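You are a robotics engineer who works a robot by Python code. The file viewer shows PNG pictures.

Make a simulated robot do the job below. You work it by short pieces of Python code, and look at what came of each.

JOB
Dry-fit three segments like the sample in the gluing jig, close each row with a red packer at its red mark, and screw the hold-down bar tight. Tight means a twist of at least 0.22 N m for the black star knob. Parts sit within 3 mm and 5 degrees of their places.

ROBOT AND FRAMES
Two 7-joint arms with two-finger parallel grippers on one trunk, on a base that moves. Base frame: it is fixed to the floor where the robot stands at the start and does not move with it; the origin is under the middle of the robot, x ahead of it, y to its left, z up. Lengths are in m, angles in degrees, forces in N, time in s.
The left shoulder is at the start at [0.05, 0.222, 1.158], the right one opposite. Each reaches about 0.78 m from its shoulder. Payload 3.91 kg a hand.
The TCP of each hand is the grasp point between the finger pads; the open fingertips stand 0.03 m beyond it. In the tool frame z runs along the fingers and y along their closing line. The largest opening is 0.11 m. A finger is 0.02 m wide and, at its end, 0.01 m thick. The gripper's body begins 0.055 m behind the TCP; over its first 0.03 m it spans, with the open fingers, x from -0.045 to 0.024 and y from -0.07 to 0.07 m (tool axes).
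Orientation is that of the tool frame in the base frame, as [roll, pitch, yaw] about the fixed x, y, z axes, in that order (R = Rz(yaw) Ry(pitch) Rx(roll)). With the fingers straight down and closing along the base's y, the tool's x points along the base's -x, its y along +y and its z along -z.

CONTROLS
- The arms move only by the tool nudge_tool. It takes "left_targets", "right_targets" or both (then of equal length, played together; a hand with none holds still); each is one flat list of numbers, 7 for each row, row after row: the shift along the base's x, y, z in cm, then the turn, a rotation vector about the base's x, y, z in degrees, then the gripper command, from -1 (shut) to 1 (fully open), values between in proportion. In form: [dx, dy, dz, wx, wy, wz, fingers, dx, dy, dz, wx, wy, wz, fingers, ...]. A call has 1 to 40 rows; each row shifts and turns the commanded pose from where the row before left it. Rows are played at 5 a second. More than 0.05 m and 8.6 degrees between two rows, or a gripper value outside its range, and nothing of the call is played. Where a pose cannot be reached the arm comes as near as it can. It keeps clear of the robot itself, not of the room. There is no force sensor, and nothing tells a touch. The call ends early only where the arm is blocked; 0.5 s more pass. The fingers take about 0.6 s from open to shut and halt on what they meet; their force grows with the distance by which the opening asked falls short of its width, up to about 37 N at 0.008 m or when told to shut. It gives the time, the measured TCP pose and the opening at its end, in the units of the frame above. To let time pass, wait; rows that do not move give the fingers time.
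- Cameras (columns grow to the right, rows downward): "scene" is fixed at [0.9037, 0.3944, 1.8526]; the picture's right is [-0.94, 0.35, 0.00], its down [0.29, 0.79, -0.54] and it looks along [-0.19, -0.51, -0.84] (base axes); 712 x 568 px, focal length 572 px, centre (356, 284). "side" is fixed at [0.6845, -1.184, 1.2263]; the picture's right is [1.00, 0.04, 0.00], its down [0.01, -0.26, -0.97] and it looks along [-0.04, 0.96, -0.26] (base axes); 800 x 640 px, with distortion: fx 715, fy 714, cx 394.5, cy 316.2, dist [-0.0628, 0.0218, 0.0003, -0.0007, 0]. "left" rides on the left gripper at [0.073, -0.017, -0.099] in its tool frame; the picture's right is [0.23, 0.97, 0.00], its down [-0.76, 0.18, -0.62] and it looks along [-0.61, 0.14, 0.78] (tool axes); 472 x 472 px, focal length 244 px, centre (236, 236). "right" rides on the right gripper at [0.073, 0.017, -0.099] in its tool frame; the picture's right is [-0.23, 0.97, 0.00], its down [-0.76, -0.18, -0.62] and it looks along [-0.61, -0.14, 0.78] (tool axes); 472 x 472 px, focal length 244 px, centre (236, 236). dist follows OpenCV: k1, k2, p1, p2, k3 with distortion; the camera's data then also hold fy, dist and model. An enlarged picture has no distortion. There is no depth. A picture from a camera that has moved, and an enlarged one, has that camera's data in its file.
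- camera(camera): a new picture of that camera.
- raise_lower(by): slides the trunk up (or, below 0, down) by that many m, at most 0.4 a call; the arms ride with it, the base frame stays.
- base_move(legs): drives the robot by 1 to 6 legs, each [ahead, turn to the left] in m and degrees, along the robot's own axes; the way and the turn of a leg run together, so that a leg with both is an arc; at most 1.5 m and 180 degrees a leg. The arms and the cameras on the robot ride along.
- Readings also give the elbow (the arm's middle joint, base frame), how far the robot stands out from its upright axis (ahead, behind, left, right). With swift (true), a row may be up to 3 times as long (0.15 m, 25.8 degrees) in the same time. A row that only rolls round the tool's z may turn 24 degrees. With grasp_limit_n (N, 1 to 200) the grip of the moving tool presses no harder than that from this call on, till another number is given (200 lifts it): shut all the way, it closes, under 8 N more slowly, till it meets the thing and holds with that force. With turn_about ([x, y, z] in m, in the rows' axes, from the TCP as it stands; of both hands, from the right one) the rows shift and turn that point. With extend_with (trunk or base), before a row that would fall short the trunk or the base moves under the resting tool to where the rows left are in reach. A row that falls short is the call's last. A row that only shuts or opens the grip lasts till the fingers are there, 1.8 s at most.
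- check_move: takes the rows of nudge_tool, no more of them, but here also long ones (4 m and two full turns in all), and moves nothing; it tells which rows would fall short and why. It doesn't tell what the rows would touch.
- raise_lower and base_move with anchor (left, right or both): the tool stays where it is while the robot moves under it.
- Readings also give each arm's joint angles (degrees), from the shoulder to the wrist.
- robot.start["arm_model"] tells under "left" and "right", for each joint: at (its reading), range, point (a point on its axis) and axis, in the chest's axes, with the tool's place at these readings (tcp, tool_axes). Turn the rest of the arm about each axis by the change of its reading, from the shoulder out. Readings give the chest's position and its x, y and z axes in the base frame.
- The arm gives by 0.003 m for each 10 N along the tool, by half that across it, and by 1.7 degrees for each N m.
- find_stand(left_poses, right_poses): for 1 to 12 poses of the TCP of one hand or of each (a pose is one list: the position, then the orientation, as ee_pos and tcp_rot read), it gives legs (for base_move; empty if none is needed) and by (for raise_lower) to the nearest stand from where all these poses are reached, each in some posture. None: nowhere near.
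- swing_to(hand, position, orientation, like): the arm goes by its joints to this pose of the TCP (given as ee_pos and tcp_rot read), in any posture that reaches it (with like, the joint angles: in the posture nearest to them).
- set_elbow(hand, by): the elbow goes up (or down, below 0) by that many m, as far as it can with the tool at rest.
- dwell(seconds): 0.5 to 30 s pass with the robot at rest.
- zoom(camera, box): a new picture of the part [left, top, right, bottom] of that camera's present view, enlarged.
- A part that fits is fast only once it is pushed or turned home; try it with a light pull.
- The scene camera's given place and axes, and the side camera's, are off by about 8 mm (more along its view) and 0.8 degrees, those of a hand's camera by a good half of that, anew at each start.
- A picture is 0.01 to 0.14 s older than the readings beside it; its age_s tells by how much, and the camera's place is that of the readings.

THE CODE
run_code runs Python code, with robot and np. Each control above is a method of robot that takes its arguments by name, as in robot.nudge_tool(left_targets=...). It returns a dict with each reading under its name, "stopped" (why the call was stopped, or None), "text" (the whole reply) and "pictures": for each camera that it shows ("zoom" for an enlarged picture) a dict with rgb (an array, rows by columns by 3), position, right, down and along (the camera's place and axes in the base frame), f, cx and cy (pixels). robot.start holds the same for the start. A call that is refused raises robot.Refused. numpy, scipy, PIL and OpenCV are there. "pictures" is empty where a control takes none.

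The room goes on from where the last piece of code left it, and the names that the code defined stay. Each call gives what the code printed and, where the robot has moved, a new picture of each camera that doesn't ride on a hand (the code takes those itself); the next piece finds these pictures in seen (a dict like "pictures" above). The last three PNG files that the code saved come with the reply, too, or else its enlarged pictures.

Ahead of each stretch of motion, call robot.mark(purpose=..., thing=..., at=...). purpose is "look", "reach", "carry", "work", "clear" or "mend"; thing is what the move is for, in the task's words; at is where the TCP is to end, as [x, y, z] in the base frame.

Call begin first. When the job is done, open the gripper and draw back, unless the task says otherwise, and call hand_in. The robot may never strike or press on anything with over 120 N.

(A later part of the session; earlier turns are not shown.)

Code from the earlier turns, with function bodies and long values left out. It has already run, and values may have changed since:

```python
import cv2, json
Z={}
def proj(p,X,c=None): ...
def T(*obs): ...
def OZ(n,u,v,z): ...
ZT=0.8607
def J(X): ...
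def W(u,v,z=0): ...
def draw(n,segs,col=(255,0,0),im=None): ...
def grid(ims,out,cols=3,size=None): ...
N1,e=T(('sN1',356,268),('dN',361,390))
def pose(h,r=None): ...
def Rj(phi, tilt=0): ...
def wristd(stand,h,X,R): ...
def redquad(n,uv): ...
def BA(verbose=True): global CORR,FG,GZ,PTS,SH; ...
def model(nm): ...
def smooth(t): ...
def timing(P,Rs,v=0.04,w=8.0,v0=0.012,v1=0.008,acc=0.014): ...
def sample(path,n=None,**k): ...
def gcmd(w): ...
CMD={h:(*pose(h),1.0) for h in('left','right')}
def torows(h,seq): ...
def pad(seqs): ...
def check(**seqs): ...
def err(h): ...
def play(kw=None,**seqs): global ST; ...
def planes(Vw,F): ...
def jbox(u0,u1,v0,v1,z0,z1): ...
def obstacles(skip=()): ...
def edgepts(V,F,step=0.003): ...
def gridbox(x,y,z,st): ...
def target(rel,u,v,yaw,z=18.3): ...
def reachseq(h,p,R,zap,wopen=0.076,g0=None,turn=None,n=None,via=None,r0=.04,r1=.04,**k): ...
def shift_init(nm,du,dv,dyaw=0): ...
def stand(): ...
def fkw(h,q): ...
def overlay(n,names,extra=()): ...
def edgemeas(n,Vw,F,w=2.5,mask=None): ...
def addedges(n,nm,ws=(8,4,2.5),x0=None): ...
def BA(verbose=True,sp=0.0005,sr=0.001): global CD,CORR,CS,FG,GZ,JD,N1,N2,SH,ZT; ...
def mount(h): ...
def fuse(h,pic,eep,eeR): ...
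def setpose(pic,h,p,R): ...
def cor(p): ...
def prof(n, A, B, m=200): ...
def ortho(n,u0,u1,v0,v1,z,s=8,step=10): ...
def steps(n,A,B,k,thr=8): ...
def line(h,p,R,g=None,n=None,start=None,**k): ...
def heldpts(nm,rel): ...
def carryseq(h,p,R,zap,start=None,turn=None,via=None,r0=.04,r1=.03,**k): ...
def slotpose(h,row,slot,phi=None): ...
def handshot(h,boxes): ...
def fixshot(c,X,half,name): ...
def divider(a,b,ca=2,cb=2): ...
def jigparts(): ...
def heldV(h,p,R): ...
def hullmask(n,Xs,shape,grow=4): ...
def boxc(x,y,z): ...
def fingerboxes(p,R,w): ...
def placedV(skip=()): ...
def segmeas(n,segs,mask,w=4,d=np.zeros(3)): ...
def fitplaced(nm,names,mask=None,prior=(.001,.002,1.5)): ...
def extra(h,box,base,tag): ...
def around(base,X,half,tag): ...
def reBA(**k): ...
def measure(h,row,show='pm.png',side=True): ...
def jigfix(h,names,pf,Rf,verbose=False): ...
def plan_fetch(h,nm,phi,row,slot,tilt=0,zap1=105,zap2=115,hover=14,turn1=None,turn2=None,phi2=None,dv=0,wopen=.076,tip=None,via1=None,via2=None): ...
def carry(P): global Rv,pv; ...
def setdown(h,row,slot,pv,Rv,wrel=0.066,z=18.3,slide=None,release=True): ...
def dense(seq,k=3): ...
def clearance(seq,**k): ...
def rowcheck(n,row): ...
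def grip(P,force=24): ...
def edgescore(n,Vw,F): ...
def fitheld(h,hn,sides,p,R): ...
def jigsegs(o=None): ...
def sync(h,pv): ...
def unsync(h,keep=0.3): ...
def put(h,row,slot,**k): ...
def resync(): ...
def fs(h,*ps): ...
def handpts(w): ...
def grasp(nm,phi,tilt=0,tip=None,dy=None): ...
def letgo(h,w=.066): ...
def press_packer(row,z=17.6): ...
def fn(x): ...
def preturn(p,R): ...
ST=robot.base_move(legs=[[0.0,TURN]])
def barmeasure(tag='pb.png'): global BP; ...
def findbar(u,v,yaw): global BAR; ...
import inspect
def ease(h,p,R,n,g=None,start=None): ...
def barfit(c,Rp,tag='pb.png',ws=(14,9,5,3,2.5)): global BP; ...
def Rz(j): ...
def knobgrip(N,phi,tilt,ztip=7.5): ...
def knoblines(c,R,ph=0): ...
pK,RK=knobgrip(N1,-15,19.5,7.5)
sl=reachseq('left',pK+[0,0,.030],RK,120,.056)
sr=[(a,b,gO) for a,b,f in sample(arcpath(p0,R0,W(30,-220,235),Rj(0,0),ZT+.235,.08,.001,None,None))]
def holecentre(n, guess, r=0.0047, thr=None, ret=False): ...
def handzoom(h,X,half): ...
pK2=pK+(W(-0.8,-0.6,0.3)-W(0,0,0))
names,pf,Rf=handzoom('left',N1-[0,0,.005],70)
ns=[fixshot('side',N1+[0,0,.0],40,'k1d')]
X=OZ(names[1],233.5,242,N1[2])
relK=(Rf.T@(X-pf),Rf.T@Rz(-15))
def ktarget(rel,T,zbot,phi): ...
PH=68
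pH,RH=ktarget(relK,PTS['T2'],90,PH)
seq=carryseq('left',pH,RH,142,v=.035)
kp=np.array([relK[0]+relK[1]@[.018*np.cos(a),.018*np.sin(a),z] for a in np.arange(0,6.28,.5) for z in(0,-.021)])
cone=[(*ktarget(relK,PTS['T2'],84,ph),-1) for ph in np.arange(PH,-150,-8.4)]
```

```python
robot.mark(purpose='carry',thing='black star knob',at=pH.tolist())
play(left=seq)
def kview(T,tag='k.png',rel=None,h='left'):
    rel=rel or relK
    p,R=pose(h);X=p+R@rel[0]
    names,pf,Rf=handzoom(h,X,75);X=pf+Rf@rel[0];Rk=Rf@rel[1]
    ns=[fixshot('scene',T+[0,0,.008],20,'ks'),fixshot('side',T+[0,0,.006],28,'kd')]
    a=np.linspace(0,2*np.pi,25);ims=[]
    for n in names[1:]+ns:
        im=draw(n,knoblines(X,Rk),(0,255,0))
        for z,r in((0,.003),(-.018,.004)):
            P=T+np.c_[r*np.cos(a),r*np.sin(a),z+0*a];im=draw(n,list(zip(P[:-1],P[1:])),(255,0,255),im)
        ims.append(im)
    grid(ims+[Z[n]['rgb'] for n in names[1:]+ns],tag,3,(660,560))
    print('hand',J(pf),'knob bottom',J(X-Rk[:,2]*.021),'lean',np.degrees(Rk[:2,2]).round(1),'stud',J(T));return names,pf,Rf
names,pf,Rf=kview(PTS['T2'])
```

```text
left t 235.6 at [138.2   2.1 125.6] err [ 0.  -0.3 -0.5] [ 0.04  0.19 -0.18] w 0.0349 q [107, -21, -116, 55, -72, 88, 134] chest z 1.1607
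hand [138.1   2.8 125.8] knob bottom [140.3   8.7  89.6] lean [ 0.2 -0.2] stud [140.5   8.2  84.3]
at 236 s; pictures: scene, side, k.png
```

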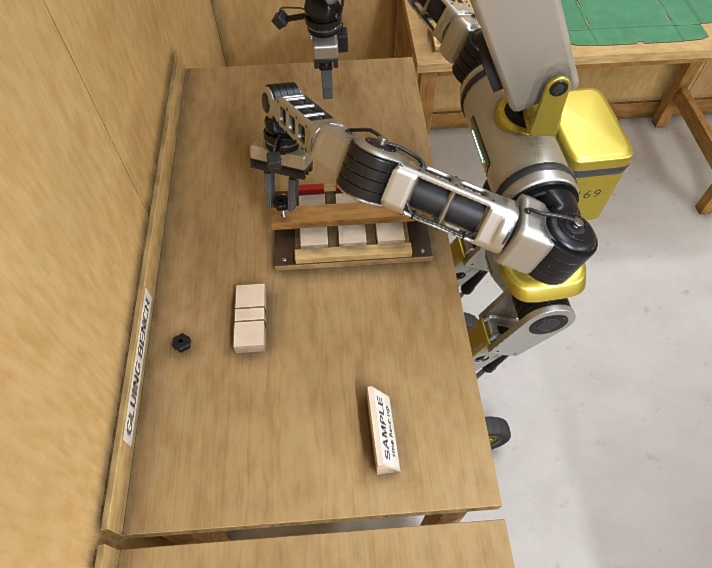

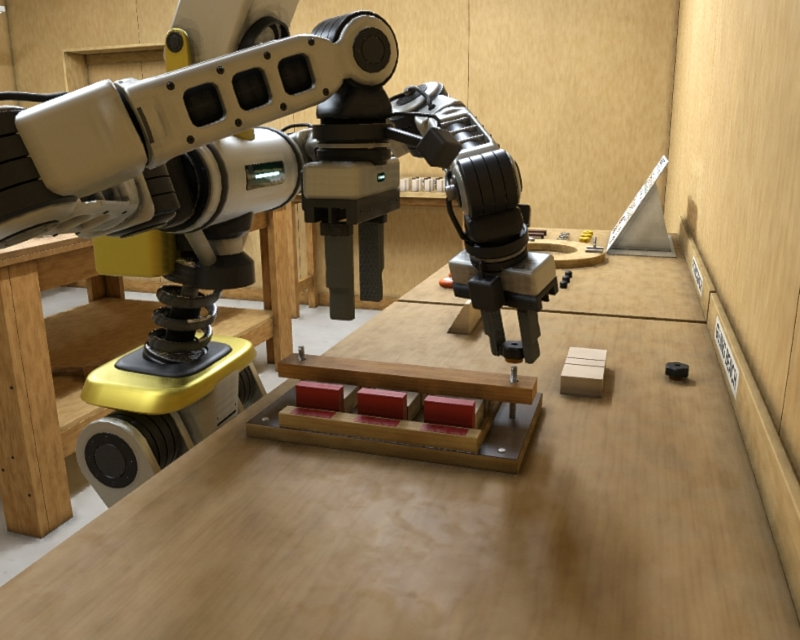

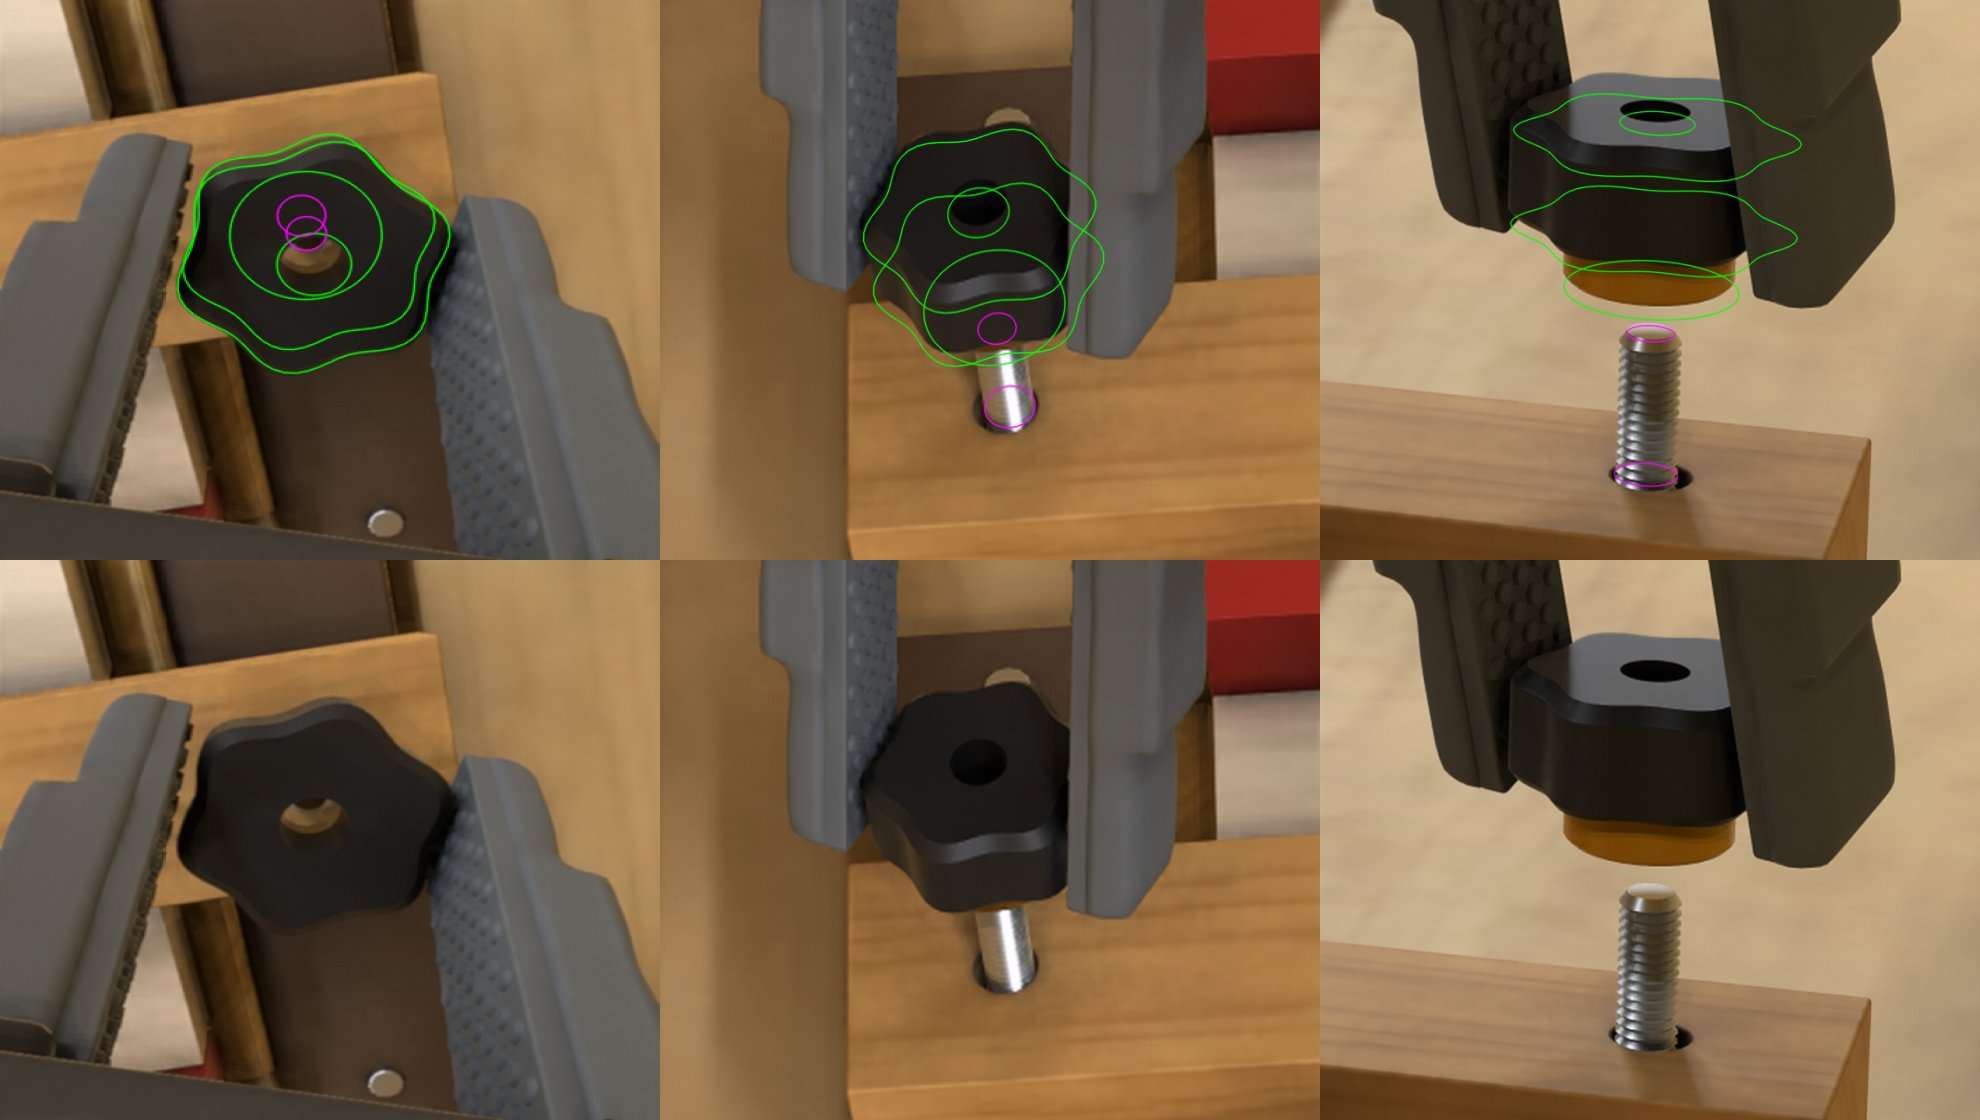

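```python
def ktri(X):
    a,ea=holecentre('ks',X);b,eb=holecentre('kd',X)
    print(a,ea[1],b,eb[1]);return a,b
a,b=ktri(pf+Rf@relK[0]+[0,0,.0015])
print((978-660)*712/660,203*568/560,(1655-1320)*800/660,111*640/560)
r=T(('ks',*a),('kd',*b));print(r)
```

```text
[301.0592 260.9006] (56.541587829589844, 104.82444763183594) [380.8221 151.4116] (179.8745880126953, 180.21600341796875)
343.05454545454546 205.9 406.06060606060606 126.85714285714286
(array([ 0.7922, -0.3677,  0.9665]), [0.005, 0.005])
at 236 s; pictures: none, as the robot has not moved
```

```python
def ringfit(n,X,axis=np.array([0,0,1.]),r=.0044,span=16):
    # slide the projected circle over the picture: dark inside, lighter just outside
    from scipy.ndimage import map_coordinates
    im=cv2.GaussianBlur(Z[n]['rgb'].astype(np.float32).mean(2),(0,0),1.2)
    a=np.linspace(0,2*np.pi,48,endpoint=False);e1=np.cross(axis,[1,0,0]);e1/=np.linalg.norm(e1);e2=np.cross(axis,e1)
    C=cor(n);q=proj(C,X)[0];P=proj(C,X+r*(np.outer(np.cos(a),e1)+np.outer(np.sin(a),e2)))-q
    nrm=np.roll(P,-1,0)-np.roll(P,1,0);nrm=np.c_[nrm[:,1],-nrm[:,0]];nrm/=np.linalg.norm(nrm,axis=1)[:,None];nrm*=np.sign((nrm*P).sum(1))[:,None]
    best=(-1e9,)
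    for dx in np.arange(-span,span+.1,.5):
        for dy in np.arange(-span,span+.1,.5):
            c=q+[dx,dy]-.5;o=c+P+2.5*nrm;i=c+P-2.5*nrm
            d=map_coordinates(im,[o[:,1],o[:,0]],order=1)-map_coordinates(im,[i[:,1],i[:,0]],order=1);sc=np.clip(d,-6,6).mean()+.02*np.clip(d,-30,30).mean()
            if sc>best[0]:best=(sc,c)
    return best[1],round(float(best[0]),1)
def ktri(X,ns=('ks','kd')):
    o=[(n,*ringfit(n,X)) for n in ns];r=T(*[(n,*c) for n,c,s in o]);print(o,'top',J(r[0]),r[1]);return r[0]
Xk=ktri(pf+Rf@relK[0]+[0,0,.001])
print(J(T(('ks',343,205.9),('kd',406,126.9))[0]))
```

```text
[('ks', array([343.2515, 204.6284]), 6.3), ('kd', array([403.2823, 125.243 ]), 6.6)] top [140.    8.2 112.4] [0.0001, 0.0001]
[140.2   8.3 112.2]
at 236 s; pictures: none, as the robot has not moved
```

```python
relK=(Rf.T@(Xk-pf),relK[1]);print(relK[0]*1000)
p0,R0,g=CMD['left']
d=W(0.2,0,-10.5)-W(0,0,0)
play(left=ease('left',p0+d,R0,4))
names,pf,Rf=kview(PTS['T2'])
Xk=ktri(pf+Rf@relK[0])
```

```text
[ 0.8964 -0.1818 14.5627]
left t 236.8 at [136.5   2.8 116.1] err [-1.9  0.5  0.5] [ 0.07  0.27 -0.25] w 0.0349 q [104, -20, -114, 55, -76, 89, 135] chest z 1.1604
hand [137.8   3.1 116. ] knob bottom [139.6   8.5  81.6] lean [ 0.2 -0.1] stud [140.5   8.2  84.3]
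[('ks', array([343.1366, 253.7247]), 6.4), ('kd', array([411.3386, 224.4458]), 6.6)] top [141.2   8.  101.7] [0.0002, 0.0002]
at 237 s; pictures: scene, side, k.png
```

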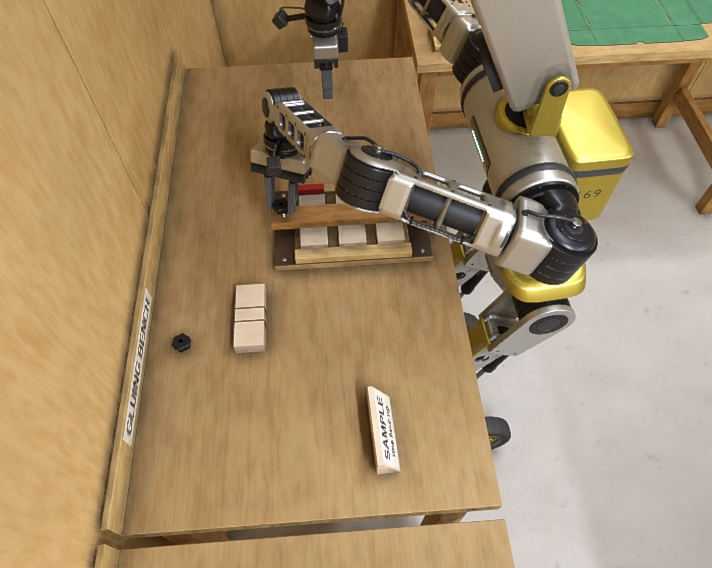

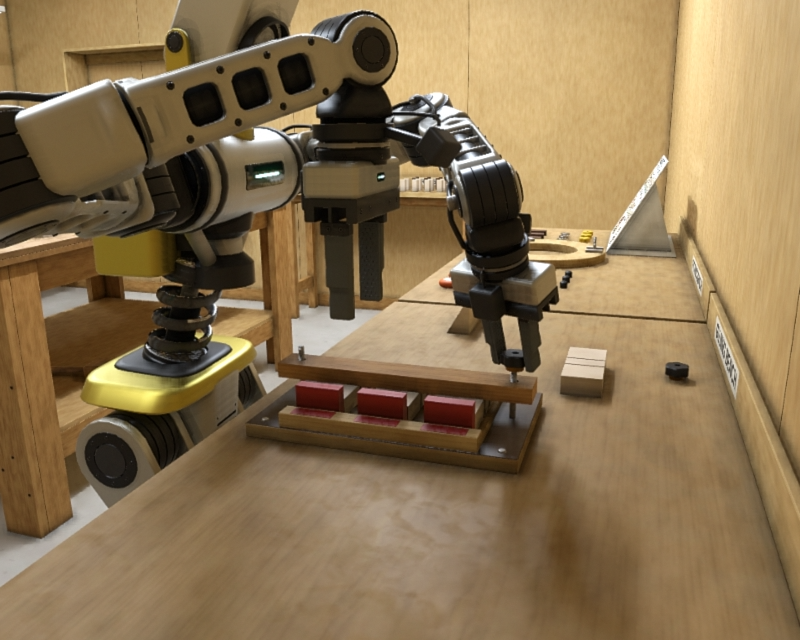

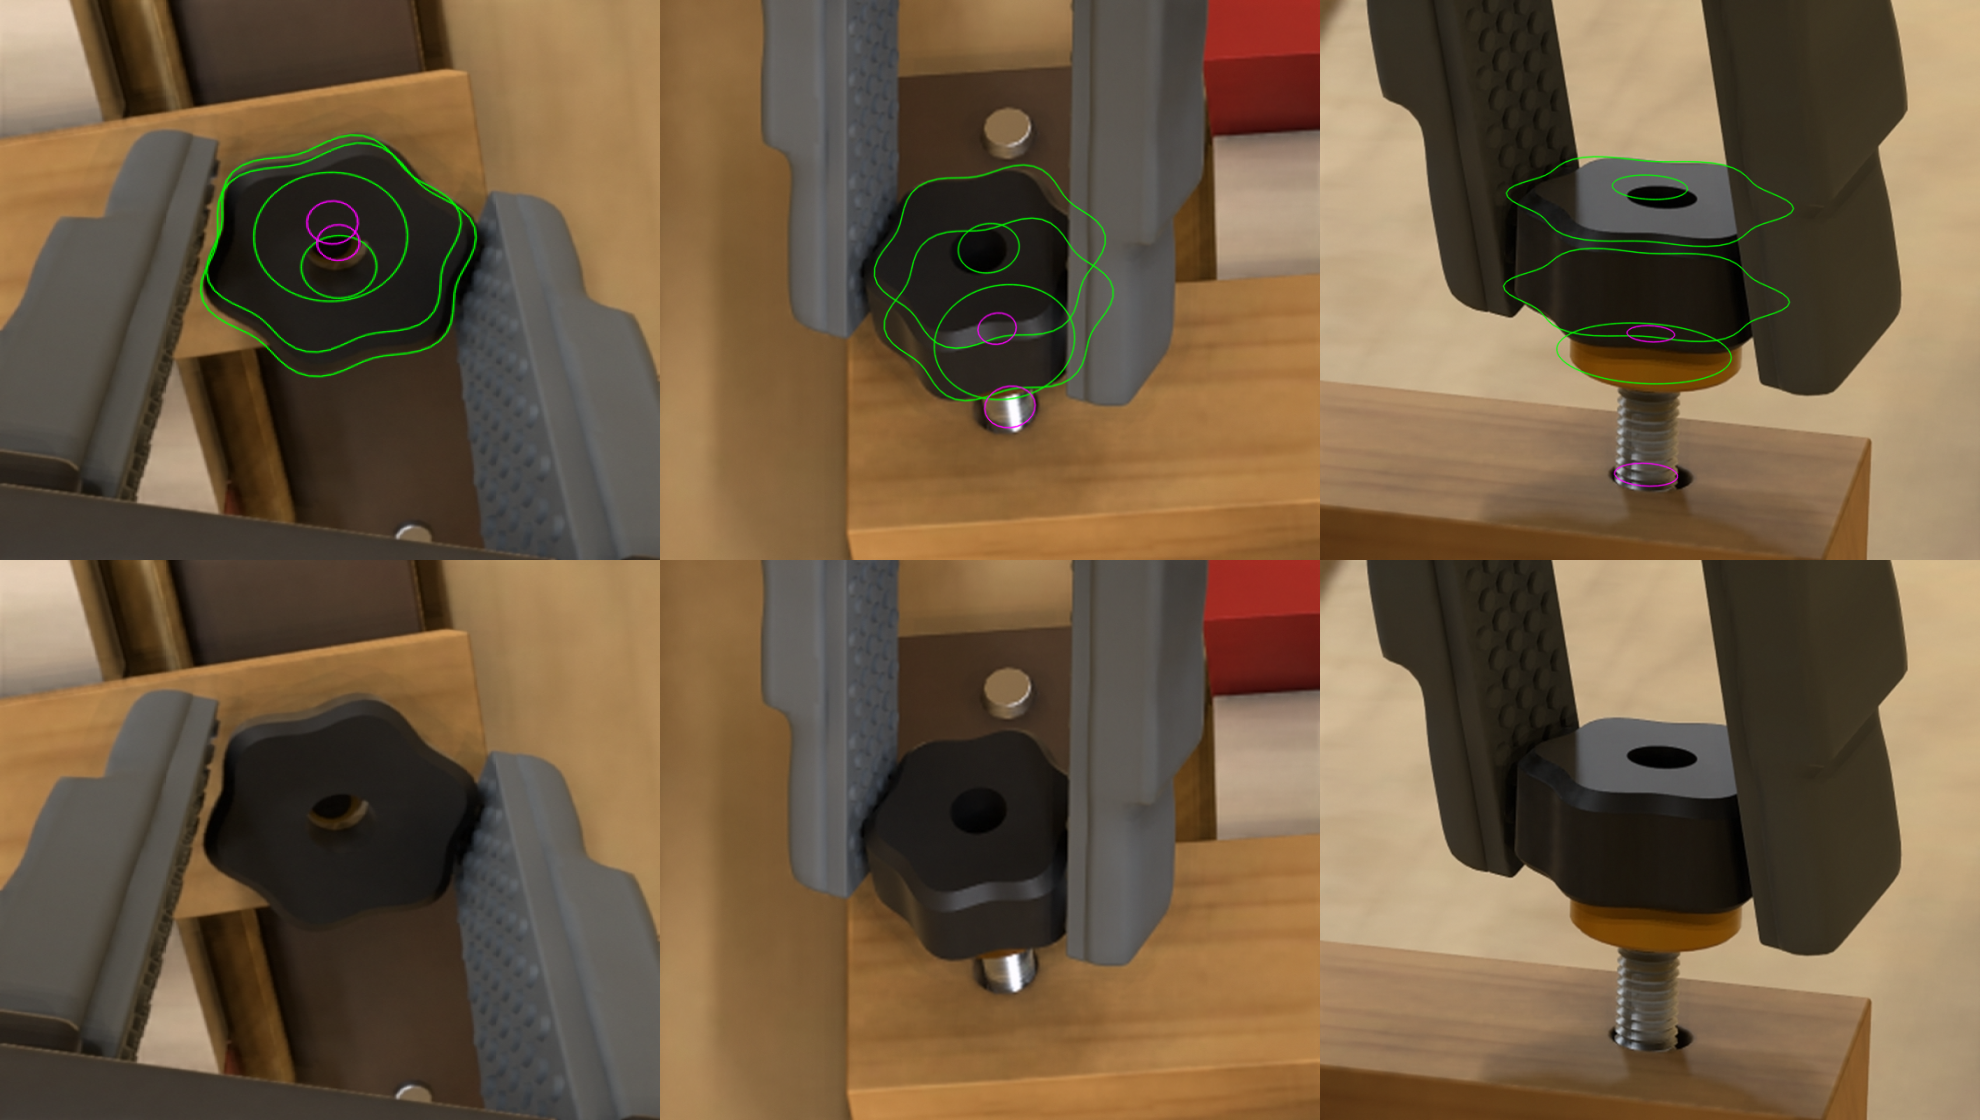

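```python
p0,R0,g=CMD['left']
d=W(-0.3,0,-4)-W(0,0,0)
play(left=ease('left',p0+d,R0,2))
names,pf,Rf=kview(PTS['T2'])
Xk=ktri(pf+Rf@relK[0])
```

```text
left t 237.4 at [137.    1.7 111.4] err [-1.1 -0.6 -0.2] [ 0.07  0.27 -0.25] w 0.0349 q [103, -20, -114, 55, -76, 89, 135] chest z 1.1604
hand [137.5   2.5 110.9] knob bottom [139.3   8.   76.5] lean [ 0.2 -0.2] stud [140.5   8.2  84.3]
[('ks', array([347.487 , 275.3461]), 6.3), ('kd', array([409.1244, 262.4019]), 6.6)] top [141.1   8.4  97.4] [0.0002, 0.0002]
at 237 s; pictures: scene, side, k.png
```

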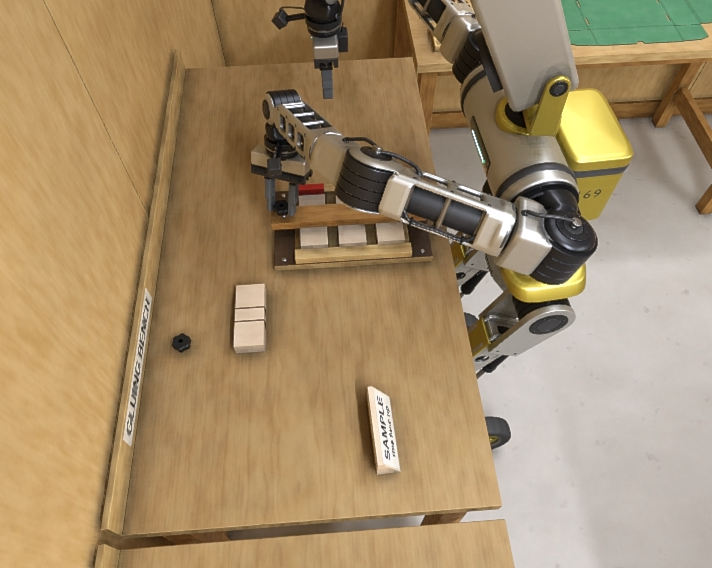

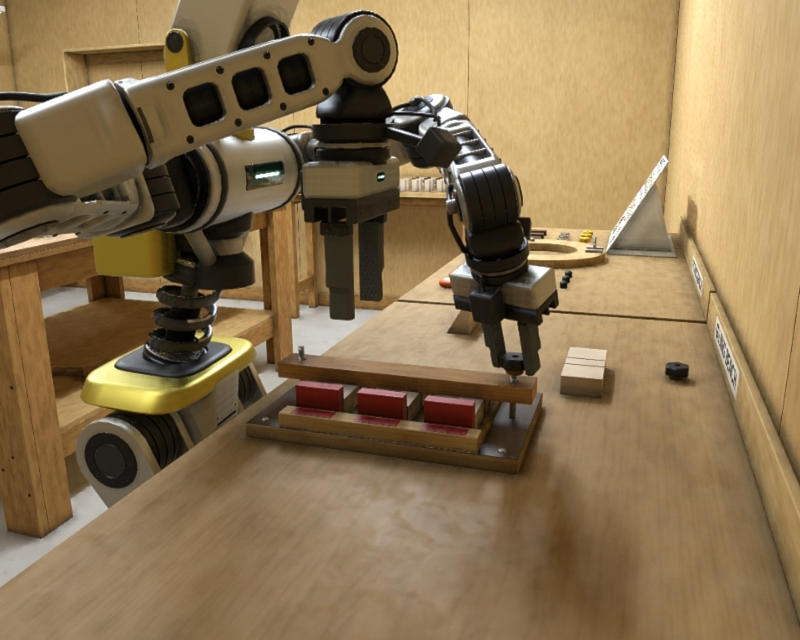

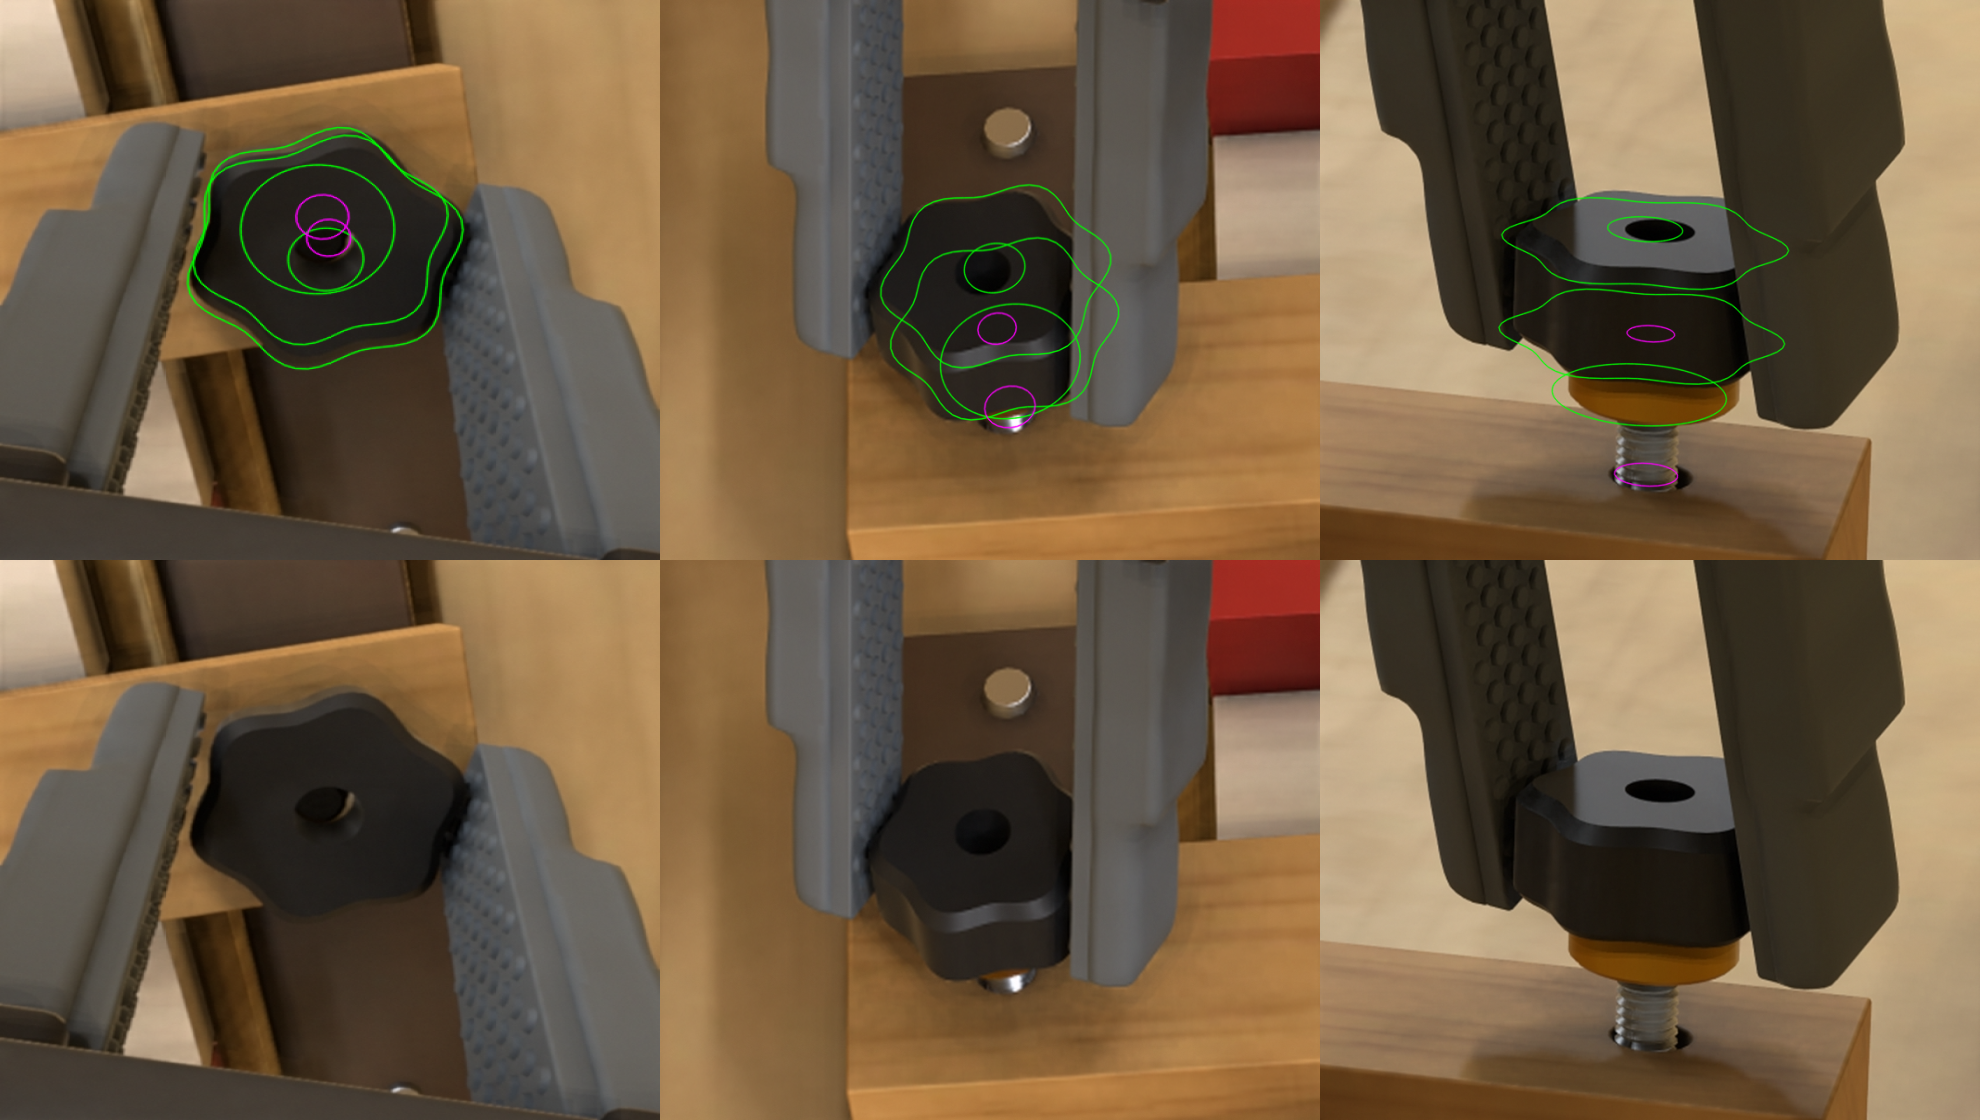

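```python
p0,R0,g=CMD['left']
d=W(-0.2,0,-6)-W(0,0,0)
play(left=ease('left',p0+d,R0,3))
names,pf,Rf=kview(PTS['T2'])
Xk=ktri(pf+Rf@relK[0])
```

```text
left t 238.2 at [136.5   1.7 106.5] err [-1.4 -0.6  0.9] [ 0.11  0.36 -0.22] w 0.0348 q [103, -21, -114, 54, -76, 89, 135] chest z 1.1604
hand [137.6   2.4 106.7] knob bottom [139.2   7.9  72.3] lean [ 0.4 -0.3] stud [140.5   8.2  84.3]
[('ks', array([356.1767, 295.7878]), 6.3), ('kd', array([400.2836, 308.388 ]), 6.6)] top [140.4   8.   92.3] [0.0002, 0.0002]
at 238 s; pictures: scene, side, k.png
```

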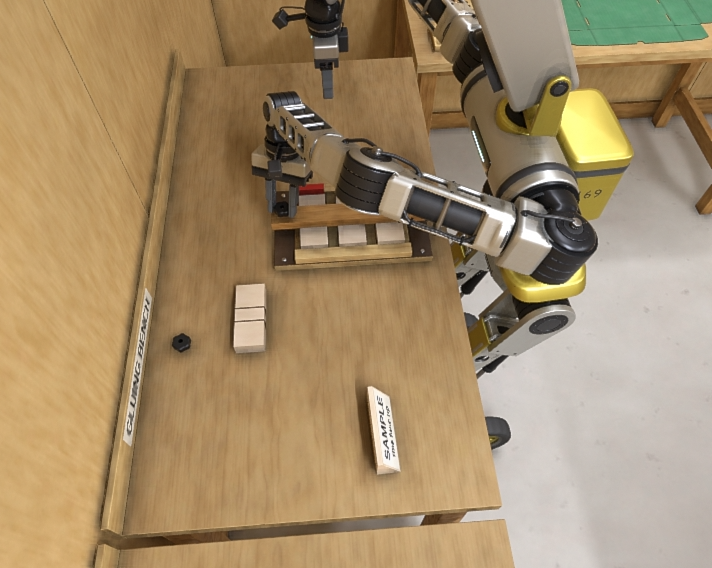

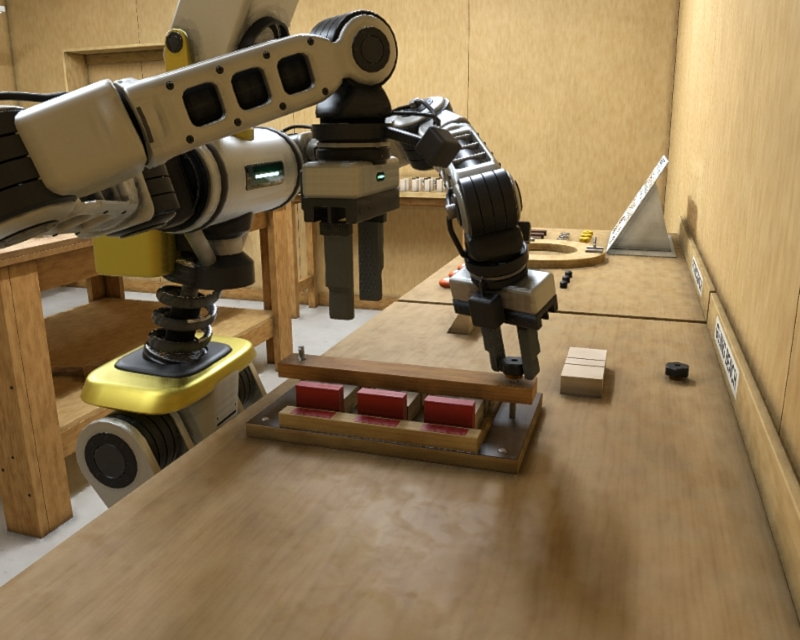

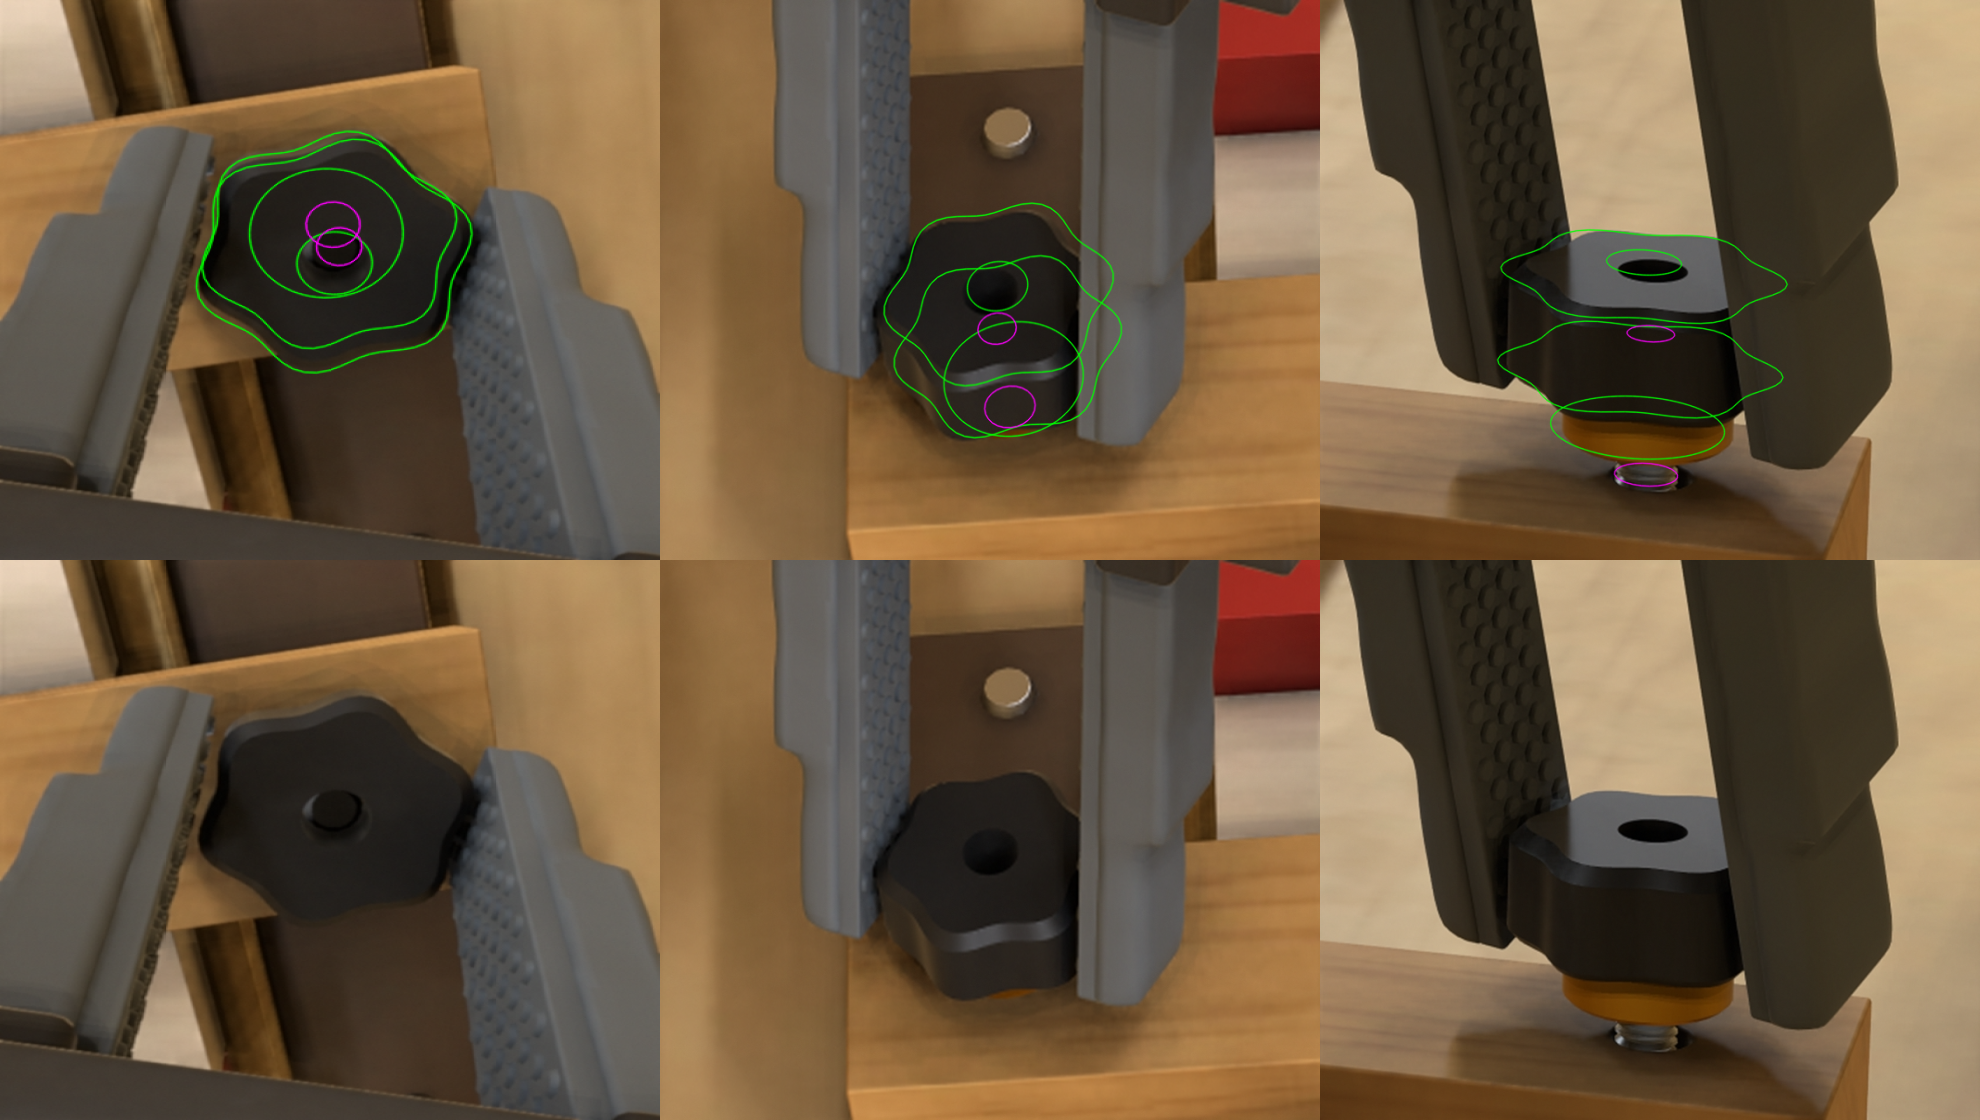

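```python
am=robot.start['arm_model']['left'];print({k:(v if k in('tcp',) else None) for k,v in am.items()} if isinstance(am,dict) else am)
try:
    print([j['range'] for j in am['joints']])
except Exception as e: print(am)
print(ST['text'])
def vgrip(T,ztop,phi): return np.r_[T[:2],ZT+(ztop-21+5.5+30)/1000],Rj(phi,0)
def roll(p,phi0,phi1,g,dz=0,step=23.5):
    n=int(np.ceil(abs(phi1-phi0)/step));return [(p+[0,0,dz*i/n/1000],Rj(phi0+(phi1-phi0)*i/n,0),g) for i in range(1,n+1)]
for ph0 in(88,98,108,118):
    p,R=vgrip(PTS['T2'],92.3,ph0)
    s1=line('left',p,R,gcmd(.046))
    print(ph0,len(s1),check(left=s1+roll(p,ph0,ph0-330,-1)))
```

```text
{'at': None, 'range': None, 'point': None, 'axis': None, 'slides': None, 'tcp': [0.4033, -0.0152, 0.0489], 'tool_axes': None}
{'at': [119.08, 7.55, -82.74, 75.31, -63.83, 106.86, -106.4], 'range': [[-66.0, 170.0], [-23.0, 147.0], [-147.0, 147.0], [2.0, 144.0], [-164.0, 164.0], [-115.0, 115.0], [-172.0, 172.0]], 'point': [[0.05, 0.1578, 0.0], [0.05, 0.2222, 0.0], [0.1273, 0.234, 0.043], [0.3089, 0.2417, 0.1469], [0.3503, 0.1646, 0.1821], [0.4033, -0.0152, 0.2389], [0.4033, -0.0152, 0.1839]], 'axis': [[0.0, -1.0, 0.0], [-0.486, 0.0, 0.8739], [-0.8664, -0.1314, -0.4818], [0.4967, -0.1253, -0.8589], [-0.2704, 0.9179, -0.2903], [0.9592, 0.2826, 0.0], [-0.0001, 0.0003, 1.0]], 'slides': [False, False, False, False, False, False, False], 'tcp': [0.4033, -0.0152, 0.0489], 'tool_axes': [[-1.0, -0.0004, -0.0001], [-0.0004, 1.0, -0.0003], [0.0001, -0.0003, -1.0]]}
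t: 238.2
left_ee_pos: [0.7839, -0.3775, 0.9652]
left_tcp_rot: [-179.4, -19.5, 51.8]
left_gripper_width: 0.0348
left_joint angles: [102.6, -20.7, -114.4, 54.2, -76.4, 88.7, 135.1]
left_elbow: [0.6864, -0.1536, 1.2089]
right_ee_pos: [0.6214, -0.5604, 1.0926]
right_tcp_rot: [-179.8, 0.0, -16.0]
right_gripper_width: 0.0601
right_joint angles: [107.4, 74.0, -83.9, 119.7, -73.9, 107.1, 51.8]
right_elbow: [0.3889, -0.7055, 1.1943]
left joints allow a turn about the tool's z of: [300.0, -30.0]
trunk travel left (down, up): [-0.401, 0.081]
robot x, y, heading: [0.3571, -0.1823, -12.7]
stands out: [0.514, 0.293, 0.293, 0.566]
chest position: [0.3553, -0.1829, 1.1604]
chest axes: [[0.9759, -0.2183, 0.0006], [0.2183, 0.9759, -0.0002], [-0.0006, 0.0003, 1.0]]
88 4 left hand would fall short: row 19 (row 19: joint 7 at its end (1 is at the shoulder); short by 0.001 m and 3.0 degrees; another posture of the arm reaches the last pose; with extend_with the robot looks for a place from which the rows are in reach)
98 5 every row is in reach
108 6 every row is in reach
118 7 every row is in reach
at 238 s; pictures: scene, side
```

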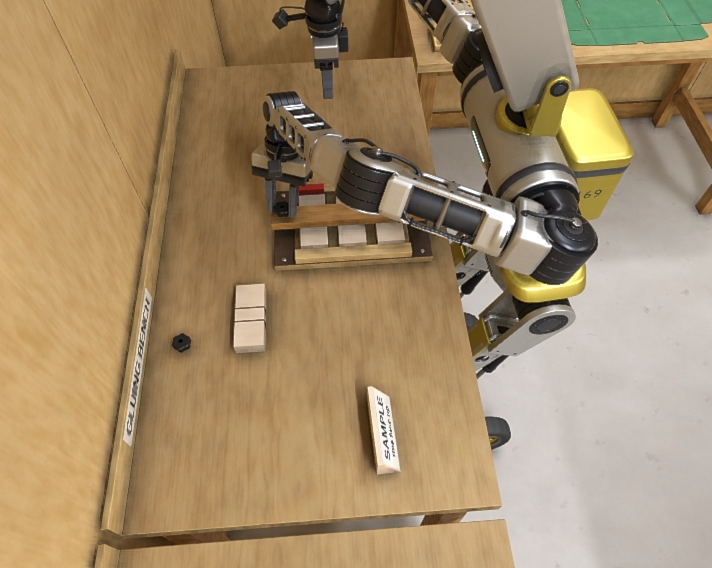

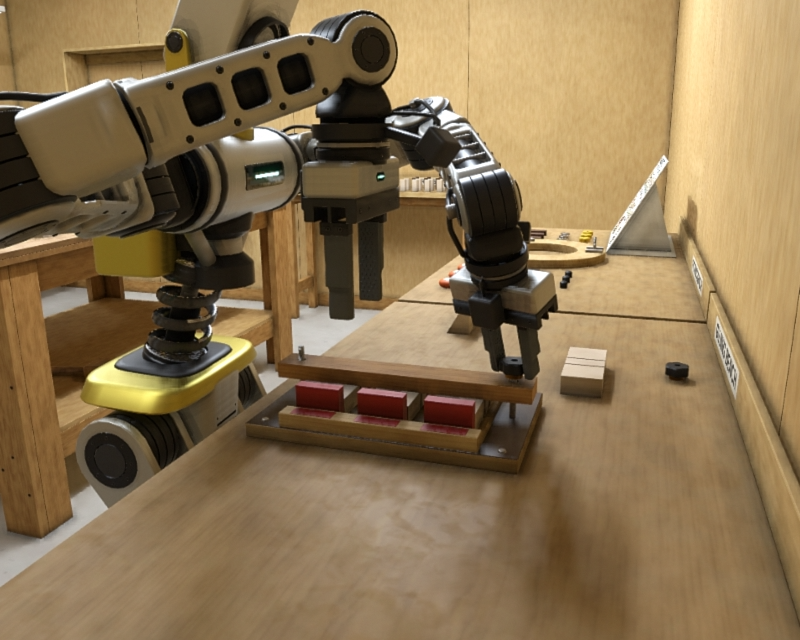

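```python
p,R=vgrip(PTS['T2'],92.3,68);g46=gcmd(.047)
p0,R0,g=CMD['left']
robot.mark(purpose='reach',thing='black star knob',at=p.tolist())
play(left=[(p0+[0,0,.0007],R0,g46)]+ease('left',p,R,4,g46))
def kview2(T,ztop,yaw,tag='k.png',h='left',tri=('ks','kd')):
    X=np.r_[T[:2],ZT+ztop/1000];Rk=Rz(yaw)
    names,pf,Rf=handzoom(h,X,75)
    ns=[fixshot('scene',T+[0,0,.002],20,'ks'),fixshot('side',T+[0,0,-.003],28,'kd')]
    grid([draw(n,knoblines(X,Rk),(0,255,0)) for n in names[1:]+ns]+[Z[n]['rgb'] for n in names[1:]+ns],tag,3,(660,560))
    print('hand',J(pf),'cmd',J(CMD[h][0]))
    if tri: ktri(X,tri)
    return names,pf,Rf
names,pf,Rf=kview2(PTS['T2'],92.3,68)
```

```text
left t 239.9 at [140.7   6.8 106.6] err [ 0.2 -1.3 -0.2] [-0.22 -0.02 -0.09] w 0.0471 q [100, -7, -107, 64, -72, 78, 132] chest z 1.1604
hand [141.7   8.1 106.2] cmd [140.5   8.2 106.8]
[('ks', array([356.3448, 267.3399]), 6.4), ('kd', array([400.9902, 228.2153]), 6.6)] top [140.4   8.   92.4] [0.0001, 0.0001]
at 240 s; pictures: scene, side, k.png
```

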